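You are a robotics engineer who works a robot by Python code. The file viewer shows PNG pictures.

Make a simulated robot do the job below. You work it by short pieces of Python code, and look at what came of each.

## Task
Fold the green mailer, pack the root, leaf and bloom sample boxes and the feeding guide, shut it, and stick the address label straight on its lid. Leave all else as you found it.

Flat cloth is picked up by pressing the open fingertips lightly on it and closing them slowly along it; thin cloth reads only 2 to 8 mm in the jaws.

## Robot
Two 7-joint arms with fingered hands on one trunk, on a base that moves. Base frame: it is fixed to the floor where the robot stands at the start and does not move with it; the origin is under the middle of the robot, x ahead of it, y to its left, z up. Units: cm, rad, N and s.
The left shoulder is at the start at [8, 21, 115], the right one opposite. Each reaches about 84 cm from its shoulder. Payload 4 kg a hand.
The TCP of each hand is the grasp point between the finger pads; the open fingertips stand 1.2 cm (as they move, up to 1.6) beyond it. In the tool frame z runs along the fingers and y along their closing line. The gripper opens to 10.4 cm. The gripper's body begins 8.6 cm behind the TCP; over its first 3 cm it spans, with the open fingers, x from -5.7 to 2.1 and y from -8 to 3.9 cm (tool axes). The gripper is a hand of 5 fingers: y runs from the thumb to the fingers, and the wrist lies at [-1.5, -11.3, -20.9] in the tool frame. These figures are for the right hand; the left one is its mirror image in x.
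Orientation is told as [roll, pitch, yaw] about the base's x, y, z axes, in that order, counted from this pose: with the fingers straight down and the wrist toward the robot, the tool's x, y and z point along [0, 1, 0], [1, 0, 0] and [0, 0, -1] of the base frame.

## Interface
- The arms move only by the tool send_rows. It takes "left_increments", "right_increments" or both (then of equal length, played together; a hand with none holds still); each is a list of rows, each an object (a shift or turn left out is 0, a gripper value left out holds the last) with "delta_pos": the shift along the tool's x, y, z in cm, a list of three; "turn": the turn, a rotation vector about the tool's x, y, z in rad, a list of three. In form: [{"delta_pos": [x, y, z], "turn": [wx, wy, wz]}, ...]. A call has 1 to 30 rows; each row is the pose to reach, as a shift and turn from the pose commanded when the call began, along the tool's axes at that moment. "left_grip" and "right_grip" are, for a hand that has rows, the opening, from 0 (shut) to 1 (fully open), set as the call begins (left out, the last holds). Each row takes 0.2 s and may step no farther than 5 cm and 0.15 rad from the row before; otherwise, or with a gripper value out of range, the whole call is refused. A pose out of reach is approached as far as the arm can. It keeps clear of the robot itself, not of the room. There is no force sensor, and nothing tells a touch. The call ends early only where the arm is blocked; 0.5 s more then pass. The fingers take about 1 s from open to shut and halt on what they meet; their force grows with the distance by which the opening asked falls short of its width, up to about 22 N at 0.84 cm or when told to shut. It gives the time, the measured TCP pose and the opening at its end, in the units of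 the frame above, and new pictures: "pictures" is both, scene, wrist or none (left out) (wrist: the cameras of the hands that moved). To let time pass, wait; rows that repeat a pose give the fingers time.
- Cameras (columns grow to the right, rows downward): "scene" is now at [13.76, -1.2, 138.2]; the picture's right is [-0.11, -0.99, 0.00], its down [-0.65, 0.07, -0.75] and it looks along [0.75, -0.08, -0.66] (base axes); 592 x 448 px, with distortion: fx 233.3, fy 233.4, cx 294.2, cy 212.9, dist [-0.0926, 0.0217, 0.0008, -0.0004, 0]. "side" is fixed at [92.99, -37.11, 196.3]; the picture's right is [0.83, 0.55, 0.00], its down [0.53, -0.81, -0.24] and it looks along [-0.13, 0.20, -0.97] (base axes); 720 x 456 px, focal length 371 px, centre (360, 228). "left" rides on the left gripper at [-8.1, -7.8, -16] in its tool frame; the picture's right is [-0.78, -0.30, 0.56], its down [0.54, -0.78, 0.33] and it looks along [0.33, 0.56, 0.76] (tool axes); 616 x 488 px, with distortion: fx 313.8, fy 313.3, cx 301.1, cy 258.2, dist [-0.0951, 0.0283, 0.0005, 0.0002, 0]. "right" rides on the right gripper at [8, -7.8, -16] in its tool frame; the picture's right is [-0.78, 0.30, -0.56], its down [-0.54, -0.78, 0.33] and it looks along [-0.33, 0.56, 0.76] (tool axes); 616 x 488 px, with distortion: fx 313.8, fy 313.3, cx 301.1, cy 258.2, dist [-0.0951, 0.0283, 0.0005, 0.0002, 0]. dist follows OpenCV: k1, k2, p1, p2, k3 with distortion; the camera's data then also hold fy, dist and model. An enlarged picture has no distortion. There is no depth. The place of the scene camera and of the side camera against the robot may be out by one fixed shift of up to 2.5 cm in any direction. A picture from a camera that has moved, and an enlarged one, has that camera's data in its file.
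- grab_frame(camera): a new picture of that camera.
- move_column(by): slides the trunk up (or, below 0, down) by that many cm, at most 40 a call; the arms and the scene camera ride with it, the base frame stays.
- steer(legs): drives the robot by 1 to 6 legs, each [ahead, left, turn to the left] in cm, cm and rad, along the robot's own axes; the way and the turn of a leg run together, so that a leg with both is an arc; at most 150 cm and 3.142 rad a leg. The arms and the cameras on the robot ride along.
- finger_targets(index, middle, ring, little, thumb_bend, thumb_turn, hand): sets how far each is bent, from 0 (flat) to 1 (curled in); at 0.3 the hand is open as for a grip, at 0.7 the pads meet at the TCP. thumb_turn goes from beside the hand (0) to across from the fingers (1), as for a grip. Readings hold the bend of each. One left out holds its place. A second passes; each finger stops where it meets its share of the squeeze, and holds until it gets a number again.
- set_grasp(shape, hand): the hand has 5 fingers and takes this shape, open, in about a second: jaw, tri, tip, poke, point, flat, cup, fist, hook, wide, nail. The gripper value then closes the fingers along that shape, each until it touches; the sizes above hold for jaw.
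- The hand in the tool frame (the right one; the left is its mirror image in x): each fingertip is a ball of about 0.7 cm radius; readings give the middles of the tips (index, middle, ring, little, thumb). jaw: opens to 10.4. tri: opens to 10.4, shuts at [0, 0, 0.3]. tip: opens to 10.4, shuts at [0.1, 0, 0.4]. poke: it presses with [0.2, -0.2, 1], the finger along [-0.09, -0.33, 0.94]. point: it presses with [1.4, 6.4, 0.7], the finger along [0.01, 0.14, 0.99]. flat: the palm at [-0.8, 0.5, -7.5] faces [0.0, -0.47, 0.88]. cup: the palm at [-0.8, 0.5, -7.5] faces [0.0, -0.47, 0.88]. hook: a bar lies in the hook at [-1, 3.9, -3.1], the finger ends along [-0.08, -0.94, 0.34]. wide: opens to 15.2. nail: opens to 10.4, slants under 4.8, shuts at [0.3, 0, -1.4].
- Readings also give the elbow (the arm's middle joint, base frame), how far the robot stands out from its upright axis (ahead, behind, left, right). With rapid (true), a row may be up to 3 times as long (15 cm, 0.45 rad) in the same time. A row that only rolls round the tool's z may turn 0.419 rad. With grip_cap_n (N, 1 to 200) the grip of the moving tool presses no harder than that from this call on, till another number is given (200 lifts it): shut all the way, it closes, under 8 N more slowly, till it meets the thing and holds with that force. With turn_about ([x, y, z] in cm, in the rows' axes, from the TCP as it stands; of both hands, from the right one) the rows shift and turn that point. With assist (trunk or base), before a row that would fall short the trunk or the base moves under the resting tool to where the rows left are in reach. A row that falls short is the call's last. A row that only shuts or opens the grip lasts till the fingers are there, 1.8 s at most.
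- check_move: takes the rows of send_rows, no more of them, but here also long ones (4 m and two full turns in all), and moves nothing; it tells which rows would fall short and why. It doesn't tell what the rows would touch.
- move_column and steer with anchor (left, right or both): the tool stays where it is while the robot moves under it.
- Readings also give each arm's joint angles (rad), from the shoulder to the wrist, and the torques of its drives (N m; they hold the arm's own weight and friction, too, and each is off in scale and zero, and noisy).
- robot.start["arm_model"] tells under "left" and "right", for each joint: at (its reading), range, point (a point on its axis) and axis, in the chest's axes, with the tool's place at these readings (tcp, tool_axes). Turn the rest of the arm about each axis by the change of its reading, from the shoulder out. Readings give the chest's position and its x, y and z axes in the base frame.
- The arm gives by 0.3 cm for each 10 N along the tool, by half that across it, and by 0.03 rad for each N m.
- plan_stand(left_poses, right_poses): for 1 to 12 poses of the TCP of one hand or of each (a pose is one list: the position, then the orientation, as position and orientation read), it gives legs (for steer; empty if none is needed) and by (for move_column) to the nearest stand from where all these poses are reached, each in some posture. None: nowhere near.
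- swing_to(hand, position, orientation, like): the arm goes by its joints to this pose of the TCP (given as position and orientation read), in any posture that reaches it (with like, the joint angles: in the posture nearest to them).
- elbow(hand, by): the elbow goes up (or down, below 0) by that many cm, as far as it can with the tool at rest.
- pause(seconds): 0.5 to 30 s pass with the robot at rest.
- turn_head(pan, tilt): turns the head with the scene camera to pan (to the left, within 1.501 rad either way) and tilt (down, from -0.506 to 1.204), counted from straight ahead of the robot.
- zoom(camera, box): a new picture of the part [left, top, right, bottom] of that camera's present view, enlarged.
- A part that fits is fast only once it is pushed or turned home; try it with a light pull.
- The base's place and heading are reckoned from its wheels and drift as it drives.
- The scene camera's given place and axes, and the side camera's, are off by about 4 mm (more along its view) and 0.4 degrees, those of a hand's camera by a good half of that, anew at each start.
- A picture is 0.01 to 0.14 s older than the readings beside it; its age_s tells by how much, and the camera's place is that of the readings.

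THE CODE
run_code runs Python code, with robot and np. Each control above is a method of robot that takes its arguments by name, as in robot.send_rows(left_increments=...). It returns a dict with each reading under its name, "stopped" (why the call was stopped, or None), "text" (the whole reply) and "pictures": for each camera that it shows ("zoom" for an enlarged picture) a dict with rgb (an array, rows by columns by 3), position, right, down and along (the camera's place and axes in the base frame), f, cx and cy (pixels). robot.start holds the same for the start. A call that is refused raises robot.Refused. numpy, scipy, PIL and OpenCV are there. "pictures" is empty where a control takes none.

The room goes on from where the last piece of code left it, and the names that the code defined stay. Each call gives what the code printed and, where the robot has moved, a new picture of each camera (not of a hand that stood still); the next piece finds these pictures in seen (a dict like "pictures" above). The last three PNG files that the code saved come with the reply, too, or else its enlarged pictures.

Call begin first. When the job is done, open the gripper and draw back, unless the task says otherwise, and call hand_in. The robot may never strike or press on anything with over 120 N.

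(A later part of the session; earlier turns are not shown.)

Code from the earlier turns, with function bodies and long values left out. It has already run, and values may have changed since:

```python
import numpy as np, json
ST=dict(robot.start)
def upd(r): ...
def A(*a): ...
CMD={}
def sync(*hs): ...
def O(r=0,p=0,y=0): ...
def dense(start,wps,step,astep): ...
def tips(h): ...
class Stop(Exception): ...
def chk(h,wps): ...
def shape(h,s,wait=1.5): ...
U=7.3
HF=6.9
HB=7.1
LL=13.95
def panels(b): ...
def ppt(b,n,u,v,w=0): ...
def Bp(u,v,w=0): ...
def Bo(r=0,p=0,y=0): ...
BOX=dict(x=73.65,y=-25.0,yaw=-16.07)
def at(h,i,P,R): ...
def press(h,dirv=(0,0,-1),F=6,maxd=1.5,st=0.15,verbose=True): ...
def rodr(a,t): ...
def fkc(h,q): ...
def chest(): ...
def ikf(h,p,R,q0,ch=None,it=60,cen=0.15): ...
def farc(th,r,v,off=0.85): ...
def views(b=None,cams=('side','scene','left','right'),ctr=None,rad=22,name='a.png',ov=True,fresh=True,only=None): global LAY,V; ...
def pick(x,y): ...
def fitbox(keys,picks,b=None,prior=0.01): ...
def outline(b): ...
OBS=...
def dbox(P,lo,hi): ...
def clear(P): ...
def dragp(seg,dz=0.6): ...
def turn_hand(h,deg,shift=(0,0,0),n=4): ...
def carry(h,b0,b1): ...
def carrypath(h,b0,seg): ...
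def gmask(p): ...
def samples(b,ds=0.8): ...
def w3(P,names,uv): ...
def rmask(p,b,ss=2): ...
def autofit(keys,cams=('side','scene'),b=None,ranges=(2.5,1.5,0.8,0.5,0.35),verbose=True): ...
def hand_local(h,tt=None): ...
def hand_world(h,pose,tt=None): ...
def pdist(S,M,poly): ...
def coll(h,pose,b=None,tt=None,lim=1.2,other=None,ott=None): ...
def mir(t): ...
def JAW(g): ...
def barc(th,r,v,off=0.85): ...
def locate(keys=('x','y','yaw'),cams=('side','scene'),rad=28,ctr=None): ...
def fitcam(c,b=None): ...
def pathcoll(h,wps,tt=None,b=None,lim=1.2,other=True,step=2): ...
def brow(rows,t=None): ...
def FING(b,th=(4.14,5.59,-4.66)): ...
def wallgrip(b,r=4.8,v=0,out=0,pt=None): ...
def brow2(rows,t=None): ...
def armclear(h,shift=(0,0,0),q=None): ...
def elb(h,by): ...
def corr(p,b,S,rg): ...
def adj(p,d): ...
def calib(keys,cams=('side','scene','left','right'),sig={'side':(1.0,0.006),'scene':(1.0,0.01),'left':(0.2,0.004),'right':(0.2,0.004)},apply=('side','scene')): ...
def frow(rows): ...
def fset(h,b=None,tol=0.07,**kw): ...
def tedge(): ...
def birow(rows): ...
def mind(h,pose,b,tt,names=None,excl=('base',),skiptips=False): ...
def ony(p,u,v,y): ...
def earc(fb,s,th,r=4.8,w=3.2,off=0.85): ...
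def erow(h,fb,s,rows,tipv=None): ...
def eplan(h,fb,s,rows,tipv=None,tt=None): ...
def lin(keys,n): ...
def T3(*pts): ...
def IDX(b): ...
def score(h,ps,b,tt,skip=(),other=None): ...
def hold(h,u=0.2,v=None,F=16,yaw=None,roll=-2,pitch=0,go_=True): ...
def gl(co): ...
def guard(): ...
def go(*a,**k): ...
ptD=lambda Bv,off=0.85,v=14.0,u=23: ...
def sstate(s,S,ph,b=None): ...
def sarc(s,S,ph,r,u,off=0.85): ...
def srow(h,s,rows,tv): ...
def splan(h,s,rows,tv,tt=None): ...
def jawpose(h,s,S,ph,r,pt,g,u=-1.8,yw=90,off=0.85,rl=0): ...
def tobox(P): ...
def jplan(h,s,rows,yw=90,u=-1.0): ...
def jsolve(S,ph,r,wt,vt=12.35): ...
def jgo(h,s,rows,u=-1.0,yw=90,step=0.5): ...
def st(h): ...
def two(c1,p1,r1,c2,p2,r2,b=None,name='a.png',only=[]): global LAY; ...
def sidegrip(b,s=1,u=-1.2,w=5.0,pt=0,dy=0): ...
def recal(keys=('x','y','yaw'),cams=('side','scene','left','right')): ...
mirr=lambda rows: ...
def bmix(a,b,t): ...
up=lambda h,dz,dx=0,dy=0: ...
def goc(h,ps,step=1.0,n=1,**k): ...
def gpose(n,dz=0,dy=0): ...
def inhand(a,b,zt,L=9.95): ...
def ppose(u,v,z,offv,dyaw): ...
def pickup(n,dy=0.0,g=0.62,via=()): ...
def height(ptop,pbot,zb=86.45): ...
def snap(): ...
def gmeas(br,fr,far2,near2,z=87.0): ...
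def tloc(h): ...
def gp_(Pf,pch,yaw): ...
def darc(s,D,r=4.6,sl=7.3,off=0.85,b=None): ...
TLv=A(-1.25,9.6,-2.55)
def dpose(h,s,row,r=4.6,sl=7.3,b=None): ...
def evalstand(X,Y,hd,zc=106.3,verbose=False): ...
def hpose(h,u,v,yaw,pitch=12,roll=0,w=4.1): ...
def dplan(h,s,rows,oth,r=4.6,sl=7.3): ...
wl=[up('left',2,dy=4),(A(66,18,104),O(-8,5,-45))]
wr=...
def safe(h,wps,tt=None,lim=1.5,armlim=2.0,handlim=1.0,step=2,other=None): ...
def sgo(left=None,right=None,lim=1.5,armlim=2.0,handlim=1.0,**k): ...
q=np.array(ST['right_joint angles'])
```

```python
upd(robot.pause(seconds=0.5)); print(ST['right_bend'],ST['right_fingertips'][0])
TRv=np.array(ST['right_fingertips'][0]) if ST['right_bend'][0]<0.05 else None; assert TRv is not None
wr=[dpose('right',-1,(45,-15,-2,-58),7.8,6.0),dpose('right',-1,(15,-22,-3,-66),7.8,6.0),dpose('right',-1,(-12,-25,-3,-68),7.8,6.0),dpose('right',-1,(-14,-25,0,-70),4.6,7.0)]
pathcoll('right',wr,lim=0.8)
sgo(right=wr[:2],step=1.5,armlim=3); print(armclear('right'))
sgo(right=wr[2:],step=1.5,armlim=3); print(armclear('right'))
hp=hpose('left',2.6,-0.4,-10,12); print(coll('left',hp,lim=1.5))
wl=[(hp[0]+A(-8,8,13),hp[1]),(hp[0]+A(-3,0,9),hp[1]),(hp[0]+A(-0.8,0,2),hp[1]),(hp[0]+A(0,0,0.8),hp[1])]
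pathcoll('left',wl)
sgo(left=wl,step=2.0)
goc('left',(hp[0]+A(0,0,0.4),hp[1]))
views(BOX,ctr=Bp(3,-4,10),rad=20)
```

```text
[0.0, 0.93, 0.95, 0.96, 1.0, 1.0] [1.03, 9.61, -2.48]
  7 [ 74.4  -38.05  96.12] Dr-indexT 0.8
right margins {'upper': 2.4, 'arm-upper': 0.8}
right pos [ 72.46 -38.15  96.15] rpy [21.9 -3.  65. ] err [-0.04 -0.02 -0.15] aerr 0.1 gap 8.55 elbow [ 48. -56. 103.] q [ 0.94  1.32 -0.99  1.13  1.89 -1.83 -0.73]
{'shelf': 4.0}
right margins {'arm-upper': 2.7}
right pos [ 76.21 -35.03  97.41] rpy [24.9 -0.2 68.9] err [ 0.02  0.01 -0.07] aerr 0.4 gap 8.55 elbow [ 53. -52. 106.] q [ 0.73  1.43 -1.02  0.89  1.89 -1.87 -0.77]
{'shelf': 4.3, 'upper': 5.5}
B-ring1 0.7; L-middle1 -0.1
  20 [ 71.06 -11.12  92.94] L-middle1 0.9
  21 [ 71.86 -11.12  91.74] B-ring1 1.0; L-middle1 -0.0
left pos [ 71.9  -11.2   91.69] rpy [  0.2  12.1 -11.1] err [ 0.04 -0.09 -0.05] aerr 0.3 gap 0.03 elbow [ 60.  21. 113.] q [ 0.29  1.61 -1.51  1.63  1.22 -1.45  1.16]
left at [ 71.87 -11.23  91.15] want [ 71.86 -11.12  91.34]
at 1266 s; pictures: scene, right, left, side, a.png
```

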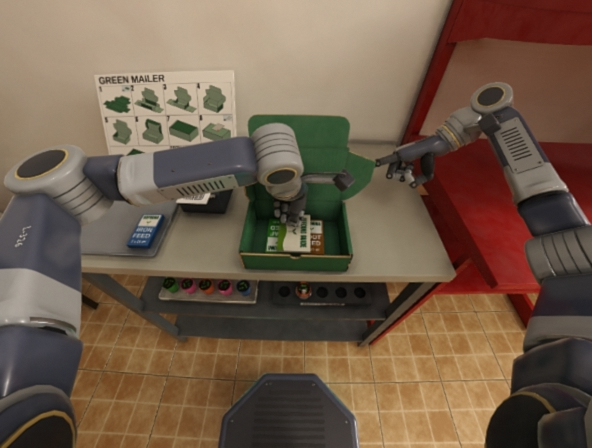

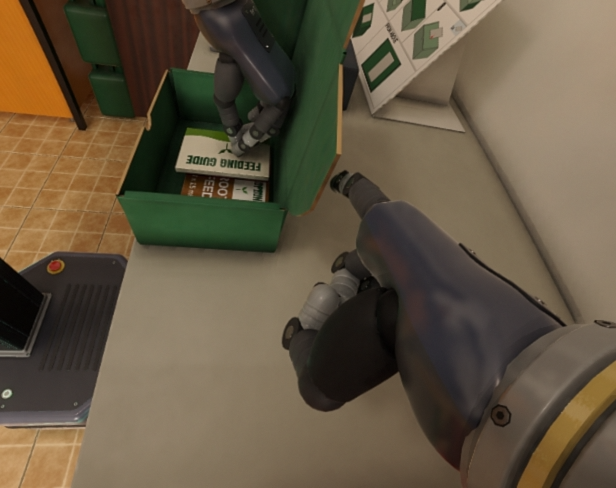

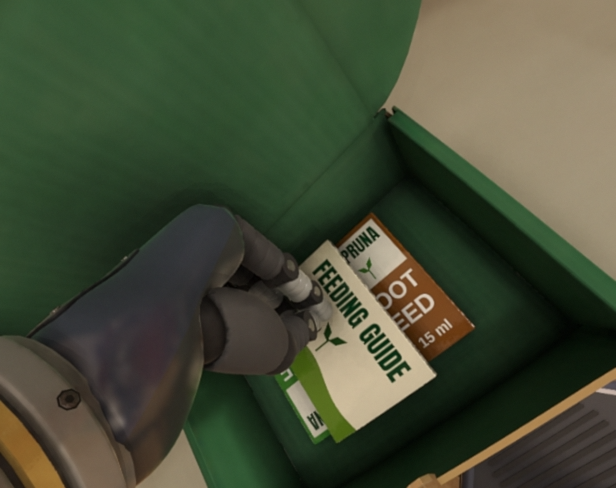

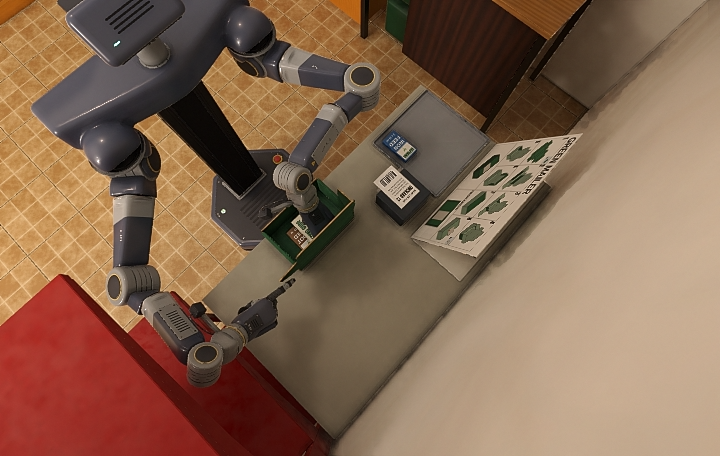

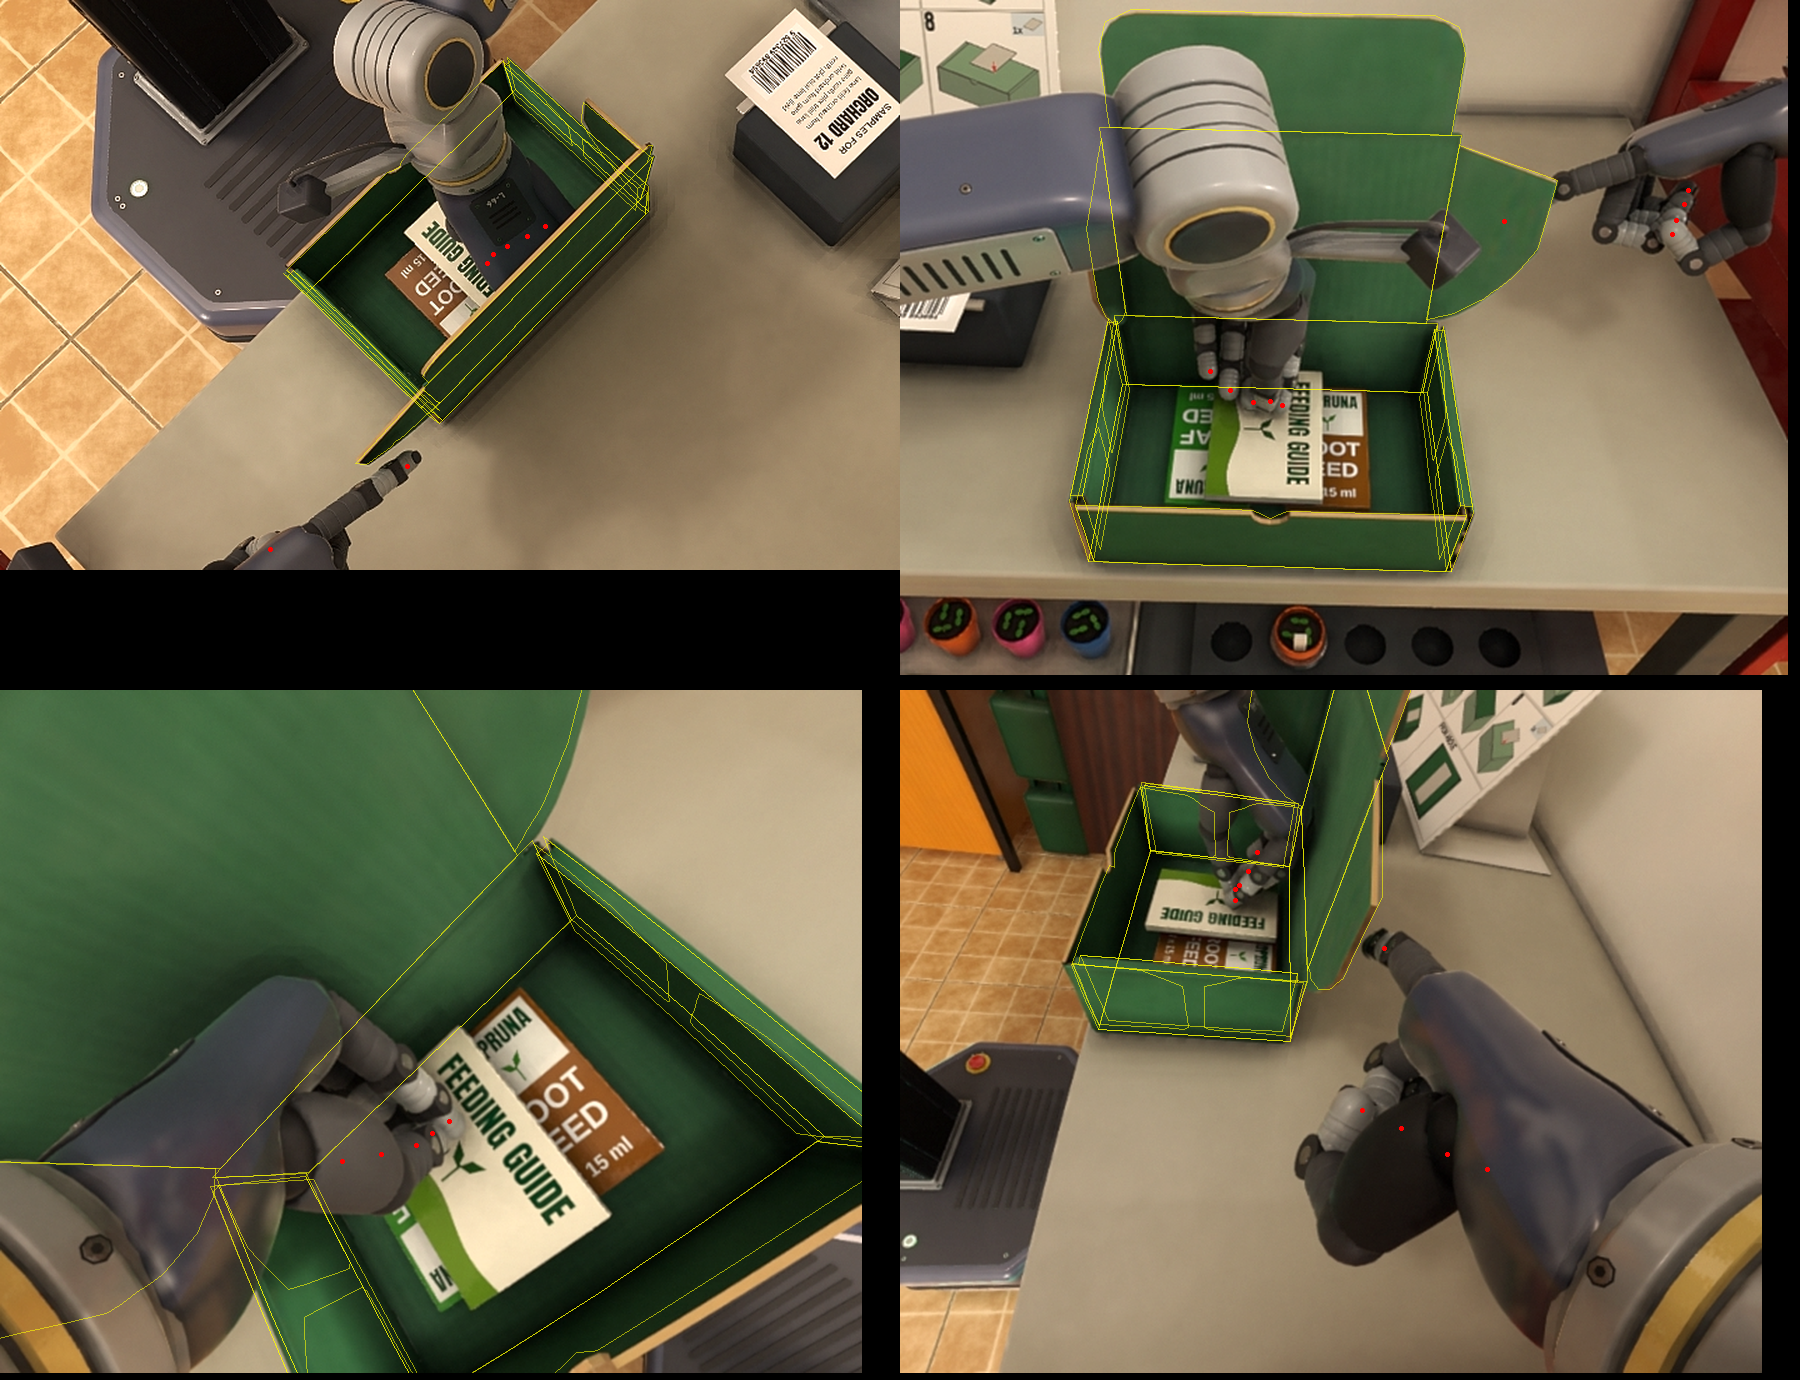

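```python
press('left',F=18,maxd=2.2,st=0.2)
BOX['L']=-1.5
keysR=[(-12,-25,0,-70),(0,-25,0,-70),(60,-22,1,-60),(135,-12,2,-45)]
rowsR=lin(keysR,7)
w1=[dpose('right',-1,r_,4.6,7.0) for r_ in rowsR if r_[0]<=52]
sgo(right=w1,step=0.7,armlim=3); print(armclear('right'))
w2=[dpose('right',-1,r_,4.6,7.0) for r_ in rowsR if 52<r_[0]<=128]
sgo(right=w2,step=0.7,armlim=3); print(armclear('right'))
b=dict(BOX); b['Dr']=128
views(b,ctr=Bp(3,-4,10),rad=17); print(tobox(tips('right')[0]))
```

```text
left press [(0.2, 1.3), (0.4, 4.1), (0.6, 8.2), (0.8, 12.6), (1.0, 17.2), (1.2, 22.4)] tips z [90.49 90.42 90.79 91.85 90.8 ]
right margins {'arm-upper': 1.7}
right pos [ 69.73 -33.89  97.97] rpy [22.6  0.8 60.4] err [-0.09 -0.17 -0.07] aerr 0.3 gap 8.53 elbow [ 47. -56. 103.] q [ 0.97  1.3  -1.01  1.38  1.87 -1.76 -0.45]
{'shelf': 4.8, 'upper': 4.5}
right margins {'arm-upper': 1.7}
right pos [ 66.99 -26.81  98.19] rpy [12.8  1.6 45.4] err [-0.06  0.   -0.14] aerr 0.4 gap 8.46 elbow [ 46. -56. 102.] q [ 1.02  1.29 -1.05  1.84  1.64 -1.52  0.05]
{'shelf': 5.6}
[ 4.   -8.5  14.05]
at 1277 s; pictures: scene, right, left, side, a.png
```

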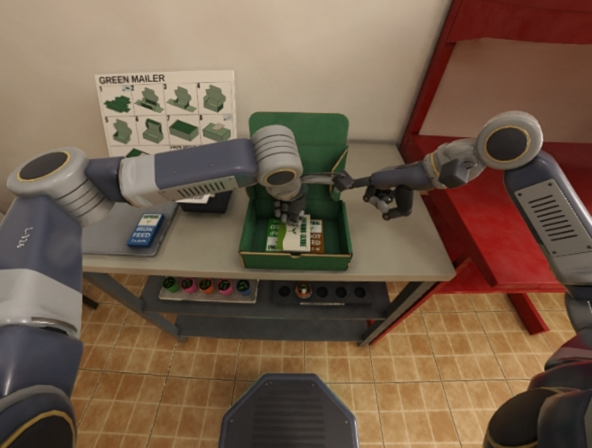

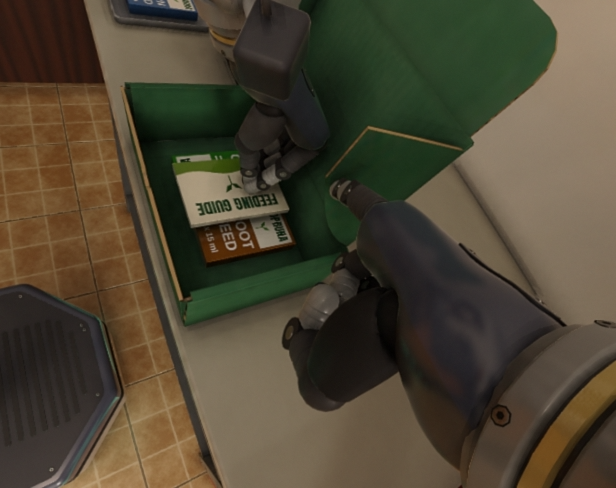

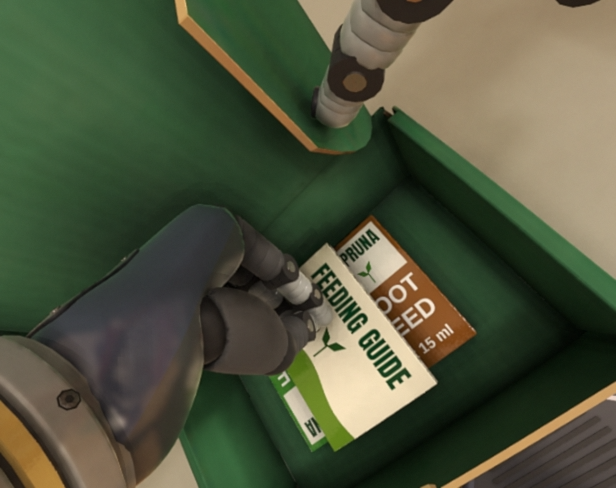

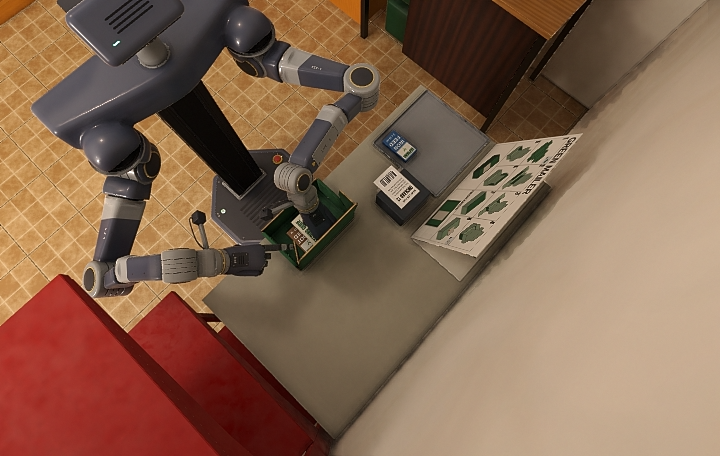

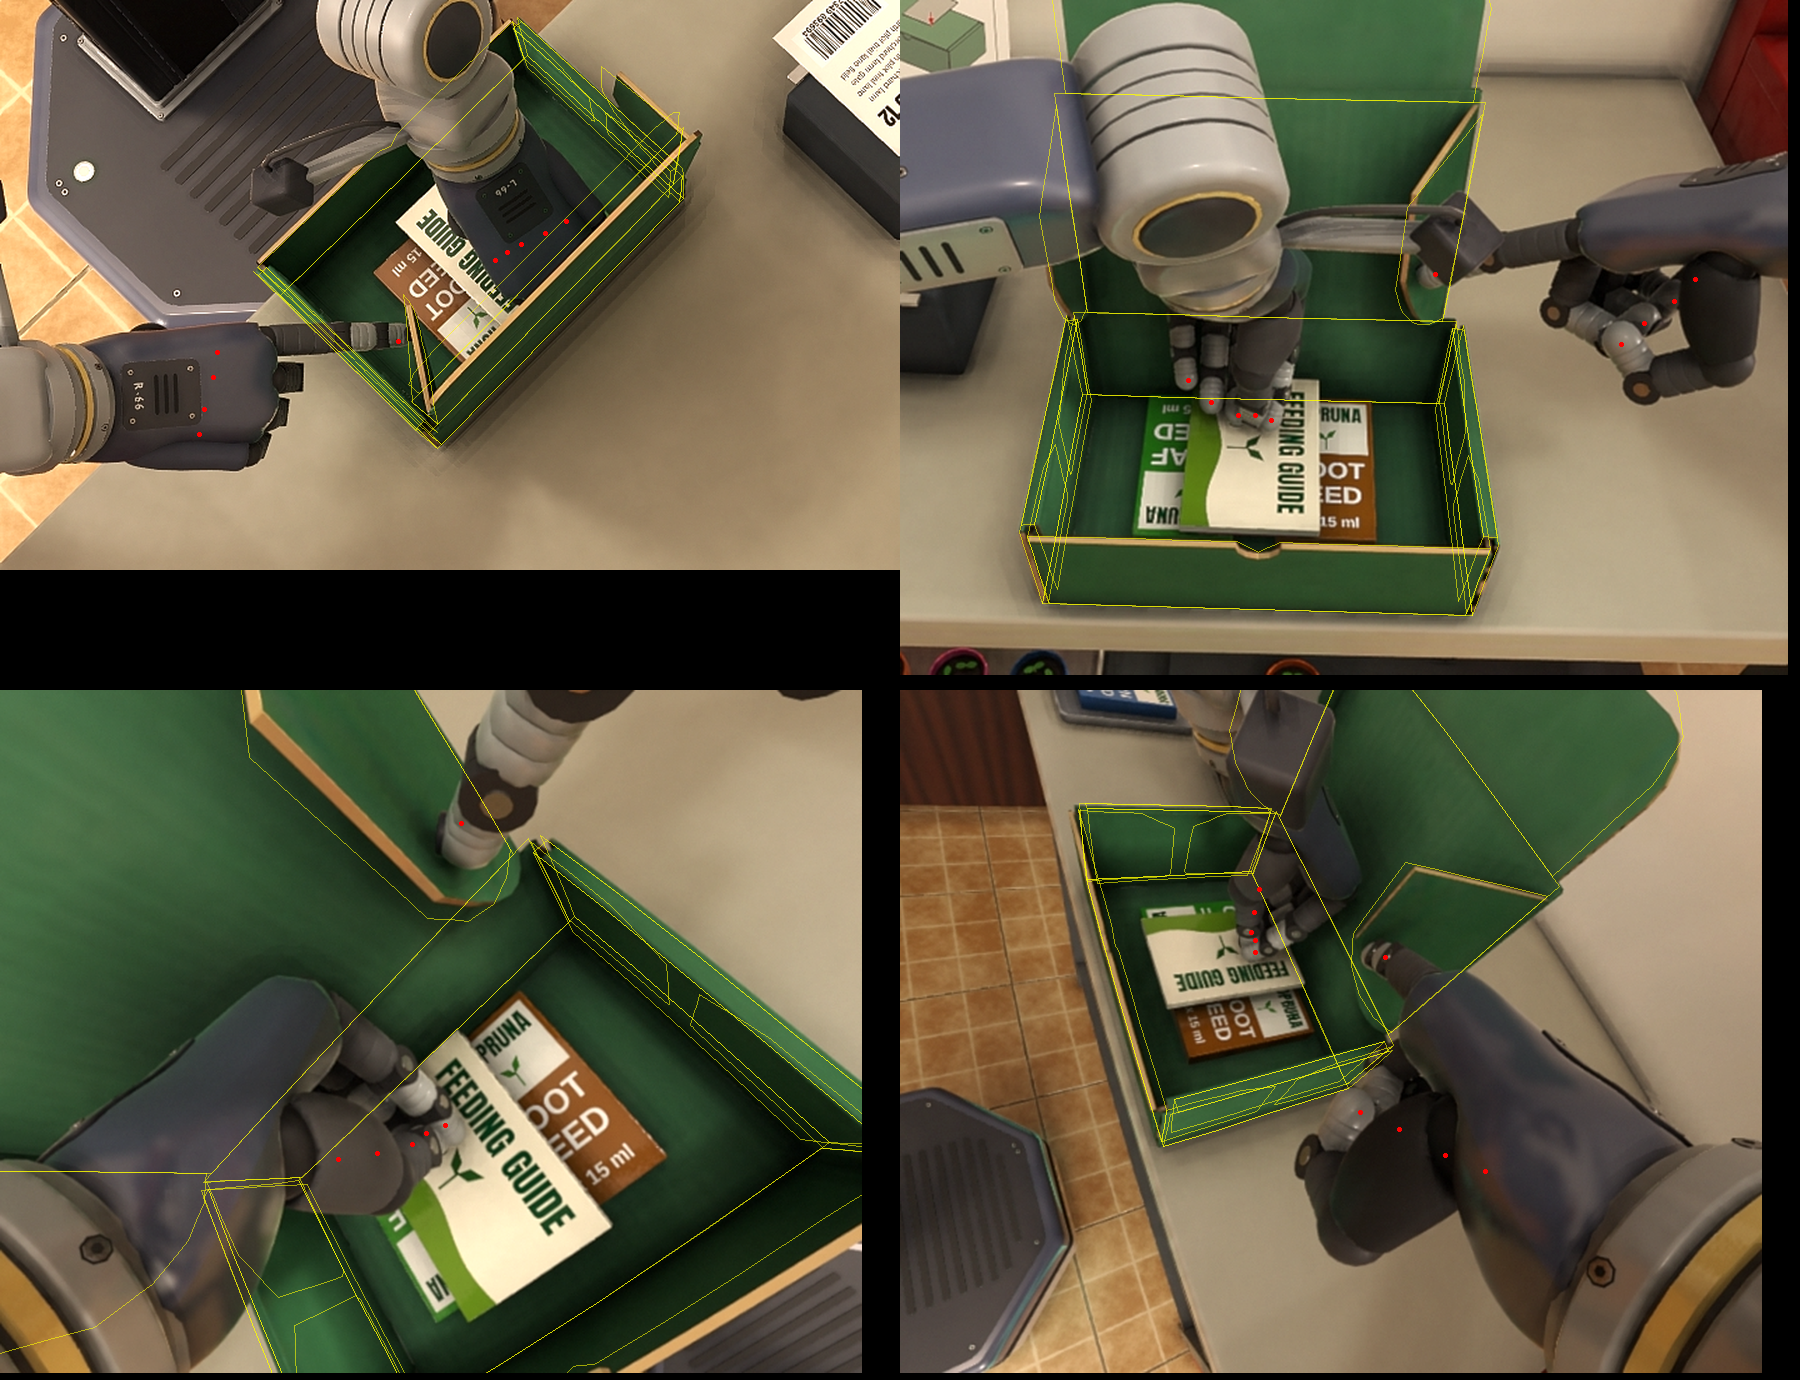

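```python
go(right=dpose('right',-1,(131.5,-12.5,2,-46),4.5,7.0),step=0.7,quiet=True)
sgo(right=[dpose('right',-1,r_,4.6,7.0) for r_ in rowsR[::-1] if 58<=r_[0]<=128],step=1.0,armlim=3)
sgo(right=[(A(64,-33,98),O(10,0,50))],step=1.5,armlim=3)
BOX['Dr']=88
wl=[up('left',2.2,dx=-0.3),up('left',5,dx=-1.5),up('left',11,dx=-5),(A(62,5,103),O(-5,5,-35))]
pathcoll('left',wl); sgo(left=wl,step=2)
views(BOX,ctr=Bp(3,0,10),rad=20); autofit(['x','y','yaw','L','Dl','Dr'],cams=('side','scene','left','right')); views(BOX,fresh=False)
```

```text
right margins {'arm-upper': 1.7}
right pos [ 69.29 -33.32  97.96] rpy [22.   0.8 59.2] err [ 0.04 -0.09 -0.13] aerr 0.3 gap 8.51 elbow [ 47. -56. 103.] q [ 0.99  1.29 -1.02  1.43  1.86 -1.73 -0.41]
right margins {'upper': 2.9, 'arm-upper': 1.4}
right pos [ 64.   -32.95  97.92] rpy [10.2 -0.1 50. ] err [ 0.    0.05 -0.08] aerr 0.2 gap 8.51 elbow [ 40. -58. 100.] q [ 1.23  1.22 -1.01  1.89  1.72 -1.62 -0.2 ]
  0 [ 71.8  -11.15  91.31] B-ring1 0.8; L-middle1 -0.1
  1 [ 71.65 -11.15  92.41] L-middle1 0.1
  2 [ 71.05 -11.15  93.81] L-middle1 0.8
left pos [ 61.95   5.15 102.82] rpy [ -5.    5.3 -35.4] err [-0.05  0.15 -0.18] aerr 0.5 gap 0.03 elbow [ 47.  37. 109.] q [ 1.02  1.5  -0.95  2.08  1.64 -1.61  0.47]
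{'x': 69.75, 'y': -11.42, 'yaw': -1.15, 'L': -4.19, 'Dl': 90.25, 'Dr': 91.2} n [228, 217, 187, 168] med 0.08
at 1286 s; pictures: scene, right, left, side, a.png
```

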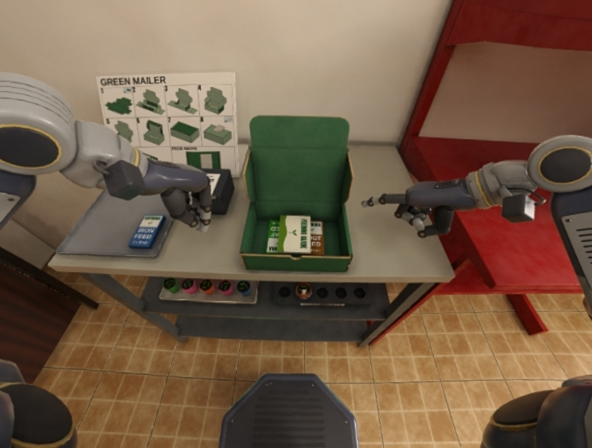

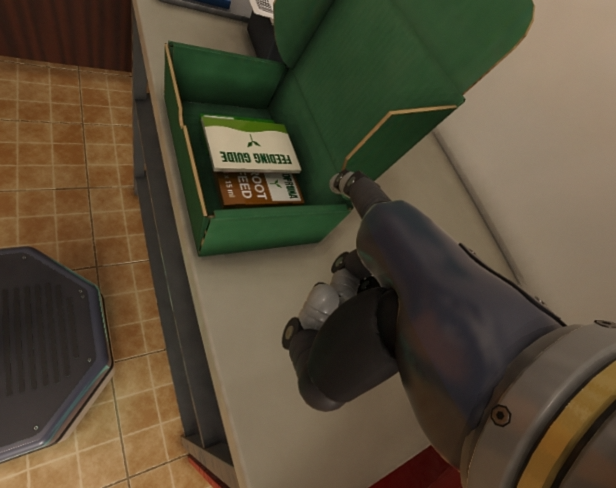

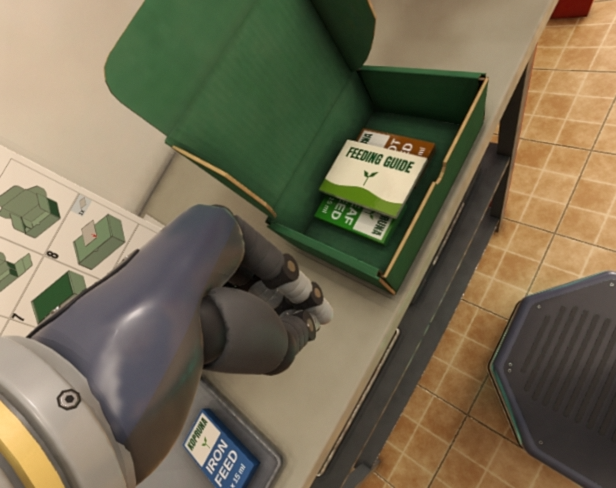

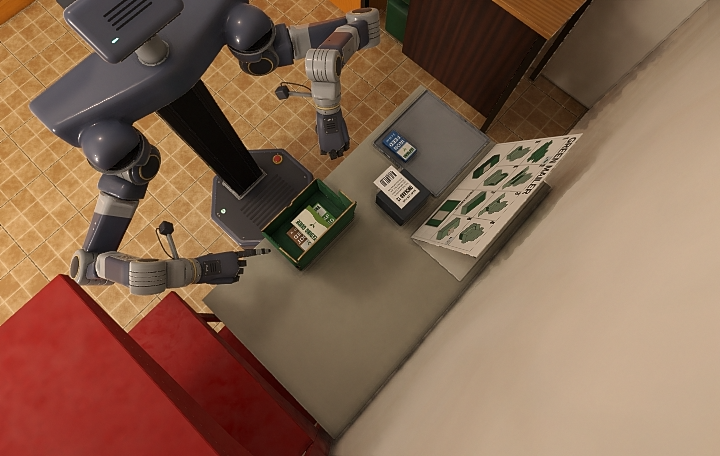

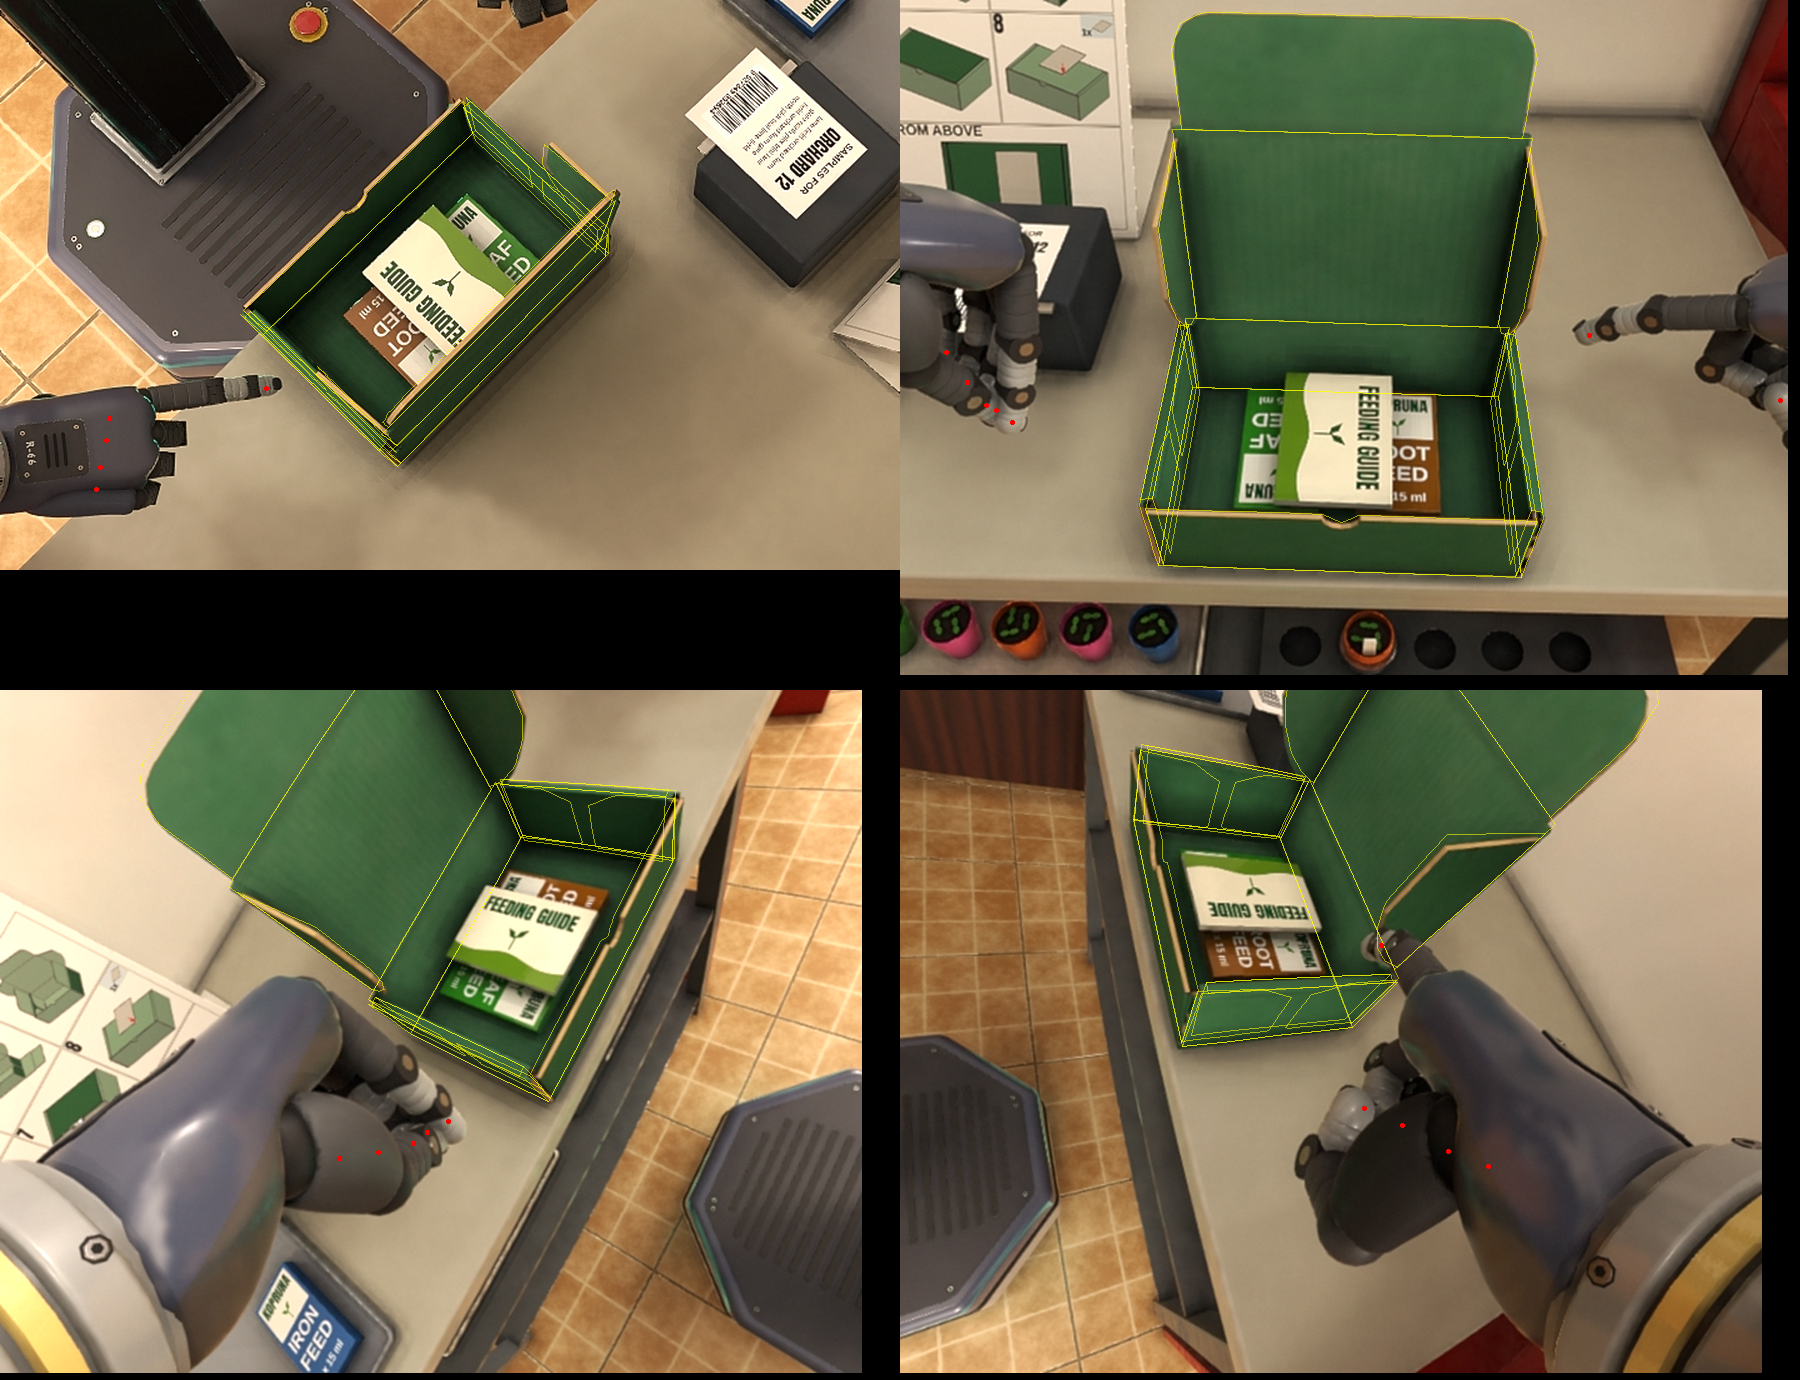

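```python
print('Dr',tobox(T3((317,374),(1545,237),(1448,846))[0]), tobox(T3((1531,148),(1541,838))[0]))
print('Dl',tobox(T3((550,146),(1153,229))[0]), tobox(T3((1173,140),(243,892))[0]))
print('side wall tops',tobox(T3((1539,513),(1196,989))[0]),tobox(T3((1146,501),(545,1077))[0]))
two('side',Bp(3,-10.5,12),6,'side',Bp(3,10.5,12),6)
```

```text
Dr [  2.99 -10.55  18.68] [  9.21 -10.32  20.11]
Dl [ 2.99 10.58 18.71] [ 8.64 10.19 20.42]
side wall tops [ -7.42 -11.18   7.41] [-8.61 10.8   8.97]
at 1286 s; pictures: a.png
```

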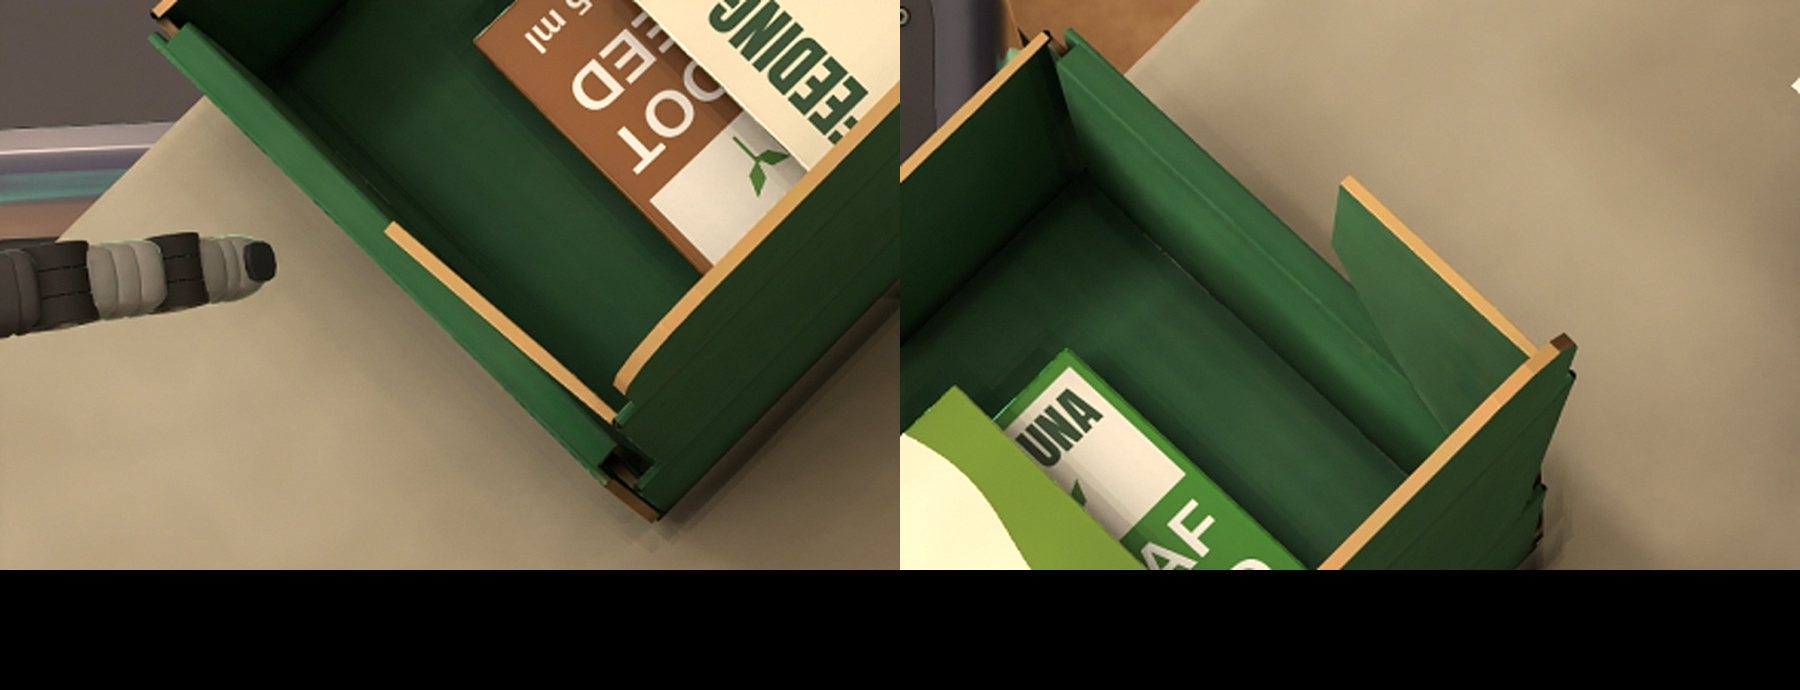

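```python
BOX.update(Dl=87.3,Dr=87.3)
def lidpt(L,s=12,v=4,off=0.87):
    b=dict(BOX); b['L']=L; return ppt(b,'L',U+HB+s,v,-off),b
def tuckpt(L,T,r,v=0,off=0.87):
    b=dict(BOX); b['L']=L; b['T']=T; M=panels(b)['T'][0]
    return ppt(b,'T',U+HB+LL+r,v,-off),b,M[:3,2]
wt=tobox(ppt(BOX,'F',-U-HF,3,-0.15)); hg=tobox(ppt(BOX,'L',U+HB,0,0)); print('wall top outer',wt,'hinge',hg)
def Lcon(T):
    best=None
    for L in np.arange(55,96,0.1):
        b=dict(BOX); b['L']=L; b['T']=T; M=panels(b)['T'][0]; q=np.linalg.inv(M)@np.r_[Bp(wt[0],3,wt[2]),1]
        if best is None or abs(q[2]-0.15)<best[0]: best=(abs(q[2]-0.15),L,q[0]-(U+HB+LL))
    return best[1:]
print([(T,np.round(Lcon(T),1).tolist()) for T in (0,12,30,45,60,72,82,90,95)])
for L,T in((64,100),(62,103),(66,103),(70,101),(74,98)):
    print(L,T,tobox(tuckpt(L,T,6.6,off=0)[0]))
def nailreach(h,R,n):
    t=R.T@n; a=A(0,0.77,0.64); d=A(0,0.64,-0.77); return 0.72*(t@a)+0.72*(t@d)+0.5*abs(t[0])
tk=[(55,0,5.5),(88,12,5.4),(87,45,5.05),(81,72,4.75),(68,92,4.5),(63,103,4.4),(71,101,4.4)]
out=[]
for rl in (-30,-15,0,15):
  for pt in (-45,-35,-25,-15,0):
    for yw in (20,35,50,65):
        R=Bo(rl,pt,yw); q=np.array(ST['right_joint angles']); sc=[];nr=[];mm=[];ac=[]
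        for L,T,r in tk:
            P,b,n=tuckpt(L,T,r,v=-1); ps=at('right',TRv,P,R); sc.append(score('right',ps,b,None,skip=('T',))); nr.append(nailreach('right',R,n))
        smin=min(sc)
        if smin[0]<0.3 or max(nr)>0.72: continue
        for L,T,r in (tk[0],tk[3],tk[5]):
            P,b,n=tuckpt(L,T,r,v=-1); ps=at('right',TRv,P,R); q,e,m,el=ikf('right',ps[0],ps[1],q); mm.append(m-e); ac.append(min(list(armclear('right',q=q).values())+[9]))
        out.append((round(min(mm),2),rl,pt,yw,round(smin[0],1),smin[1],round(max(nr),2),min(ac),el.round(0).tolist()))
for o in sorted(out,reverse=True)[:25]: print(o)
```

```text
wall top outer [-7.53  3.    6.9 ] hinge [7.58 0.   7.09]
[(0, [92.5, 1.2]), (12, [91.5, 1.2]), (30, [89.9, 1.4]), (45, [88.0, 1.7]), (60, [85.1, 2.3]), (72, [81.2, 3.2]), (82, [75.7, 4.5]), (90, [68.9, 6.2]), (95, [63.4, 7.5])]
64 100 [-6.77 -0.    7.44]
62 103 [-6.42  0.    7.83]
66 103 [-6.44  0.    6.85]
70 101 [-6.61  0.    5.92]
74 98 [-6.84  0.    4.98]
at 1286 s; pictures: none, as the robot has not moved
```

```python
tk=[(55,0,5.5),(91,12,5.4),(88,45,5.2),(81,72,5.0),(66,90,4.7),(63,101,4.5),(71,99,4.5)]
out=[]
for rl in (-30,-15,0,15):
  for pt in (-55,-45,-35,-25,-15,0):
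    for yw in (20,35,50,65):
        R=Bo(rl,pt,yw); sc=[];nr=[]
        for L,T,r in tk:
            P,b,n=tuckpt(L,T,r,v=-1); ps=at('right',TRv,P,R); s_=score('right',ps,b,None,skip=('T','F')); sc.append((round(float(s_[0]),1),s_[1],L,T)); nr.append(nailreach('right',R,n))
        out.append((min(sc),round(float(max(nr)),2),rl,pt,yw))
for o in sorted(out,reverse=True)[:14]: print(o)
print()
for o in sorted([o for o in out if o[1]<0.72],reverse=True)[:14]: print(o)
```

```text
((1.7, 'T-index2', 55, 0), 1.11, 15, 0, 20)
((1.6, 'T-index2', 55, 0), 1.08, 0, 0, 20)
((1.6, 'T-index2', 55, 0), 1.07, 0, 0, 35)
((1.5, 'T-little1', 55, 0), 1.11, 15, 0, 35)
((1.5, 'T-index2', 55, 0), 1.04, -15, 0, 20)
((1.5, 'T-index2', 55, 0), 1.02, -15, 0, 35)
((1.4, 'T-index2', 55, 0), 1.03, 15, -15, 20)
((1.4, 'T-index2', 55, 0), 0.97, 0, -15, 35)
((1.4, 'T-index2', 55, 0), 0.97, 0, -15, 20)
((1.3, 'T-index2', 55, 0), 0.99, -30, 0, 20)
((1.3, 'T-index2', 55, 0), 0.96, -30, 0, 35)
((1.3, 'T-index2', 55, 0), 0.9, -15, -15, 20)
((1.3, 'T-index2', 55, 0), 0.86, -30, 0, 50)
((1.2, 'T-little1', 55, 0), 1.03, 15, -15, 35)

((1.0, 'T-index2', 55, 0), 0.69, -30, -25, 20)
((1.0, 'T-index2', 55, 0), 0.62, -30, -25, 50)
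((0.9, 'T-index2', 55, 0), 0.71, 15, -45, 20)
((0.9, 'T-index2', 55, 0), 0.69, -30, -25, 35)
((0.9, 'T-index2', 55, 0), 0.66, -15, -35, 35)
((0.9, 'T-index2', 55, 0), 0.64, -15, -35, 20)
((0.9, 'T-index2', 55, 0), 0.63, 0, -45, 35)
((0.8, 'T-index2', 55, 0), 0.6, 0, -45, 20)
((0.8, 'T-index2', 55, 0), 0.6, -30, -35, 20)
((0.8, 'T-index2', 55, 0), 0.55, -30, -35, 35)
((0.8, 'T-index2', 55, 0), 0.52, -15, -45, 35)
((0.8, 'T-index2', 55, 0), 0.51, -30, -35, 50)
((0.8, 'T-index2', 55, 0), 0.48, -15, -45, 20)
((0.7, 'T-index2', 55, 0), 0.56, 15, -55, 20)
at 1286 s; pictures: none, as the robot has not moved
```

```python
qR=np.array(ST['right_joint angles']); qL=np.array(ST['left_joint angles'])
for ori in [(-30,-25,50),(-30,-20,60),(-20,-30,45),(-15,-35,35),(-30,-25,35),(-35,-15,60)]:
    R=Bo(*ori); q=qR.copy(); o=[]
    for L,T,r in tk:
        P,b,n=tuckpt(L,T,r,v=-2); ps=at('right',TRv,P,R); q,e,m,el=ikf('right',ps[0],ps[1],q); s_=score('right',ps,b,None,skip=('T','F'))
        o.append((round(float(m-e),2),round(float(s_[0]),1),round(float(nailreach('right',R,n)),2),min(list(armclear('right',q=q).values())+[9])))
    print(ori,o,q.round(2),el.round(0))
print('LID')
ttL=mir(IDX(0))
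out=[]
for rl in (-40,-25,-10,5):
  for pt in (-25,-10,5,20):
    for yw in (-90,-75,-60,-45):
        R=Bo(rl,pt,yw); row=[]
        for L in (-5,25,55,82):
            P,b=lidpt(L,12,6.5); ps=at('left',TLv,P,R); s_=score('left',ps,b,ttL,skip=('L',)); row.append(round(float(s_[0]),1))
        if row[0]>0.2 or row[-1]>1.3:
            ms=[];q=qL.copy()
            for L in (82,25,-5):
                P,b=lidpt(L,12,6.5); ps=at('left',TLv,P,R); q,e,m,el=ikf('left',ps[0],ps[1],q); ms.append(round(float(m-e),2))
            out.append((row,ms[::-1],rl,pt,yw))
for o in sorted(out,reverse=True)[:16]: print(o)
```

```text
(-30, -25, 50) [(-12.49, 1.0, -0.38, 9), (-17.85, 1.6, -0.22, 9), (-18.6, 2.1, -0.03, 9), (-7.73, 2.3, 0.34, 9), (-2.31, 2.3, 0.39, 9), (-1.75, 2.1, 0.53, 9), (0.02, 2.0, 0.62, 9)] [ 1.18  1.23 -2.48  2.55 -0.58 -1.17  1.06] [ 42. -58. 104.]
(-30, -20, 60) [(-4.34, 0.5, -0.2, 9), (-4.66, 0.7, -0.17, 9), (0.01, 1.2, -0.01, 9), (0.03, 1.6, 0.34, 9), (-1.1, 1.6, 0.39, 9), (0.0, 1.5, 0.51, 9), (0.03, 0.8, 0.6, 9)] [ 1.38  1.37 -2.22  2.53 -0.16 -0.74  0.76] [ 36. -61. 107.]
(-20, -30, 45) [(-13.28, 1.0, -0.53, 9), (-90.66, 1.8, -0.37, 9), (-101.72, 2.2, -0.01, 9), (-11.91, 2.3, 0.37, 9), (0.01, 2.3, 0.43, 9), (0.01, 1.9, 0.57, 9), (0.03, 2.0, 0.66, 9)] [ 1.25  1.25 -2.54  2.5  -0.69 -1.04  1.29] [ 41. -59. 104.]
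(-15, -35, 35) [(-13.51, 0.9, -0.69, 9), (-81.8, 1.8, -0.46, 9), (-73.65, 2.2, -0.03, 9), (-20.39, 2.3, 0.36, 4.4), (-4.91, 2.3, 0.42, 4.6), (-0.37, 2.3, 0.56, 5.2), (-6.02, 2.0, 0.66, 5.0)] [ 1.05  1.13 -2.57  2.46 -0.86 -1.38  1.48] [ 45. -56. 101.]
(-30, -25, 35) [(-5.92, 0.9, -0.54, 2.7), (-6.03, 1.8, -0.17, 9), (-9.26, 2.2, 0.14, 9), (-8.42, 2.3, 0.39, 9), (-4.41, 2.3, 0.45, 9), (0.02, 2.3, 0.59, 2.6), (0.06, 2.0, 0.69, 2.6)] [ 0.89  0.8  -2.44  2.5  -0.72 -1.77  0.88] [ 45. -49.  92.]
(-35, -15, 60) [(-4.47, 0.5, -0.12, 9), (-8.79, 1.0, -0.04, 9), (-3.15, 1.5, 0.03, 9), (-1.73, 1.9, 0.35, 9), (-4.65, 1.9, 0.4, 9), (-2.99, 2.1, 0.52, 9), (-1.28, 1.4, 0.6, 9)] [ 1.3   1.29 -2.14  2.57 -0.05 -0.97  0.57] [ 39. -60. 105.]
LID
([0.6, 1.3, 1.5, 1.4], [-9.61, 0.05, 0.28], -25, 20, -90)
([0.4, 1.5, 1.4, 1.4], [-6.09, 0.06, 0.29], -40, 20, -75)
([0.4, 1.3, 1.5, 1.4], [0.08, 0.16, 0.37], -25, 20, -75)
([0.4, 1.3, 1.4, 1.4], [0.14, 0.22, 0.41], -40, 20, -60)
([0.4, 1.1, 1.5, 0.6], [0.28, 0.38, 0.51], -10, -25, -90)
([0.3, 1.2, 1.5, 1.4], [0.3, 0.38, 0.53], -25, -10, -75)
([0.3, 1.2, 1.5, 1.4], [0.2, 0.29, 0.47], -25, 5, -75)
([0.3, 1.1, 1.5, 1.5], [0.26, 0.35, 0.52], -10, -10, -90)
([0.3, 0.9, 1.3, 0.7], [0.35, 0.43, 0.54], -25, -25, -75)
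([0.2, 1.3, 1.4, 1.4], [0.28, 0.36, 0.51], -40, 5, -60)
([0.2, 1.1, 1.5, 1.5], [0.2, 0.28, 0.47], -10, 5, -90)
([0.2, 1.1, 1.5, 1.5], [0.12, 0.19, 0.37], -10, 20, -90)
([-0.4, 1.2, 1.4, 1.4], [0.32, 0.37, 0.53], -40, 20, -45)
([-0.4, 1.2, 1.4, 1.4], [0.22, 0.27, 0.45], -25, 20, -60)
([-0.5, 1.1, 1.4, 1.4], [0.38, 0.43, 0.58], -25, 5, -60)
([-0.5, 0.9, 1.5, 1.4], [0.35, 0.4, 0.56], -10, 5, -75)
at 1286 s; pictures: none, as the robot has not moved
```

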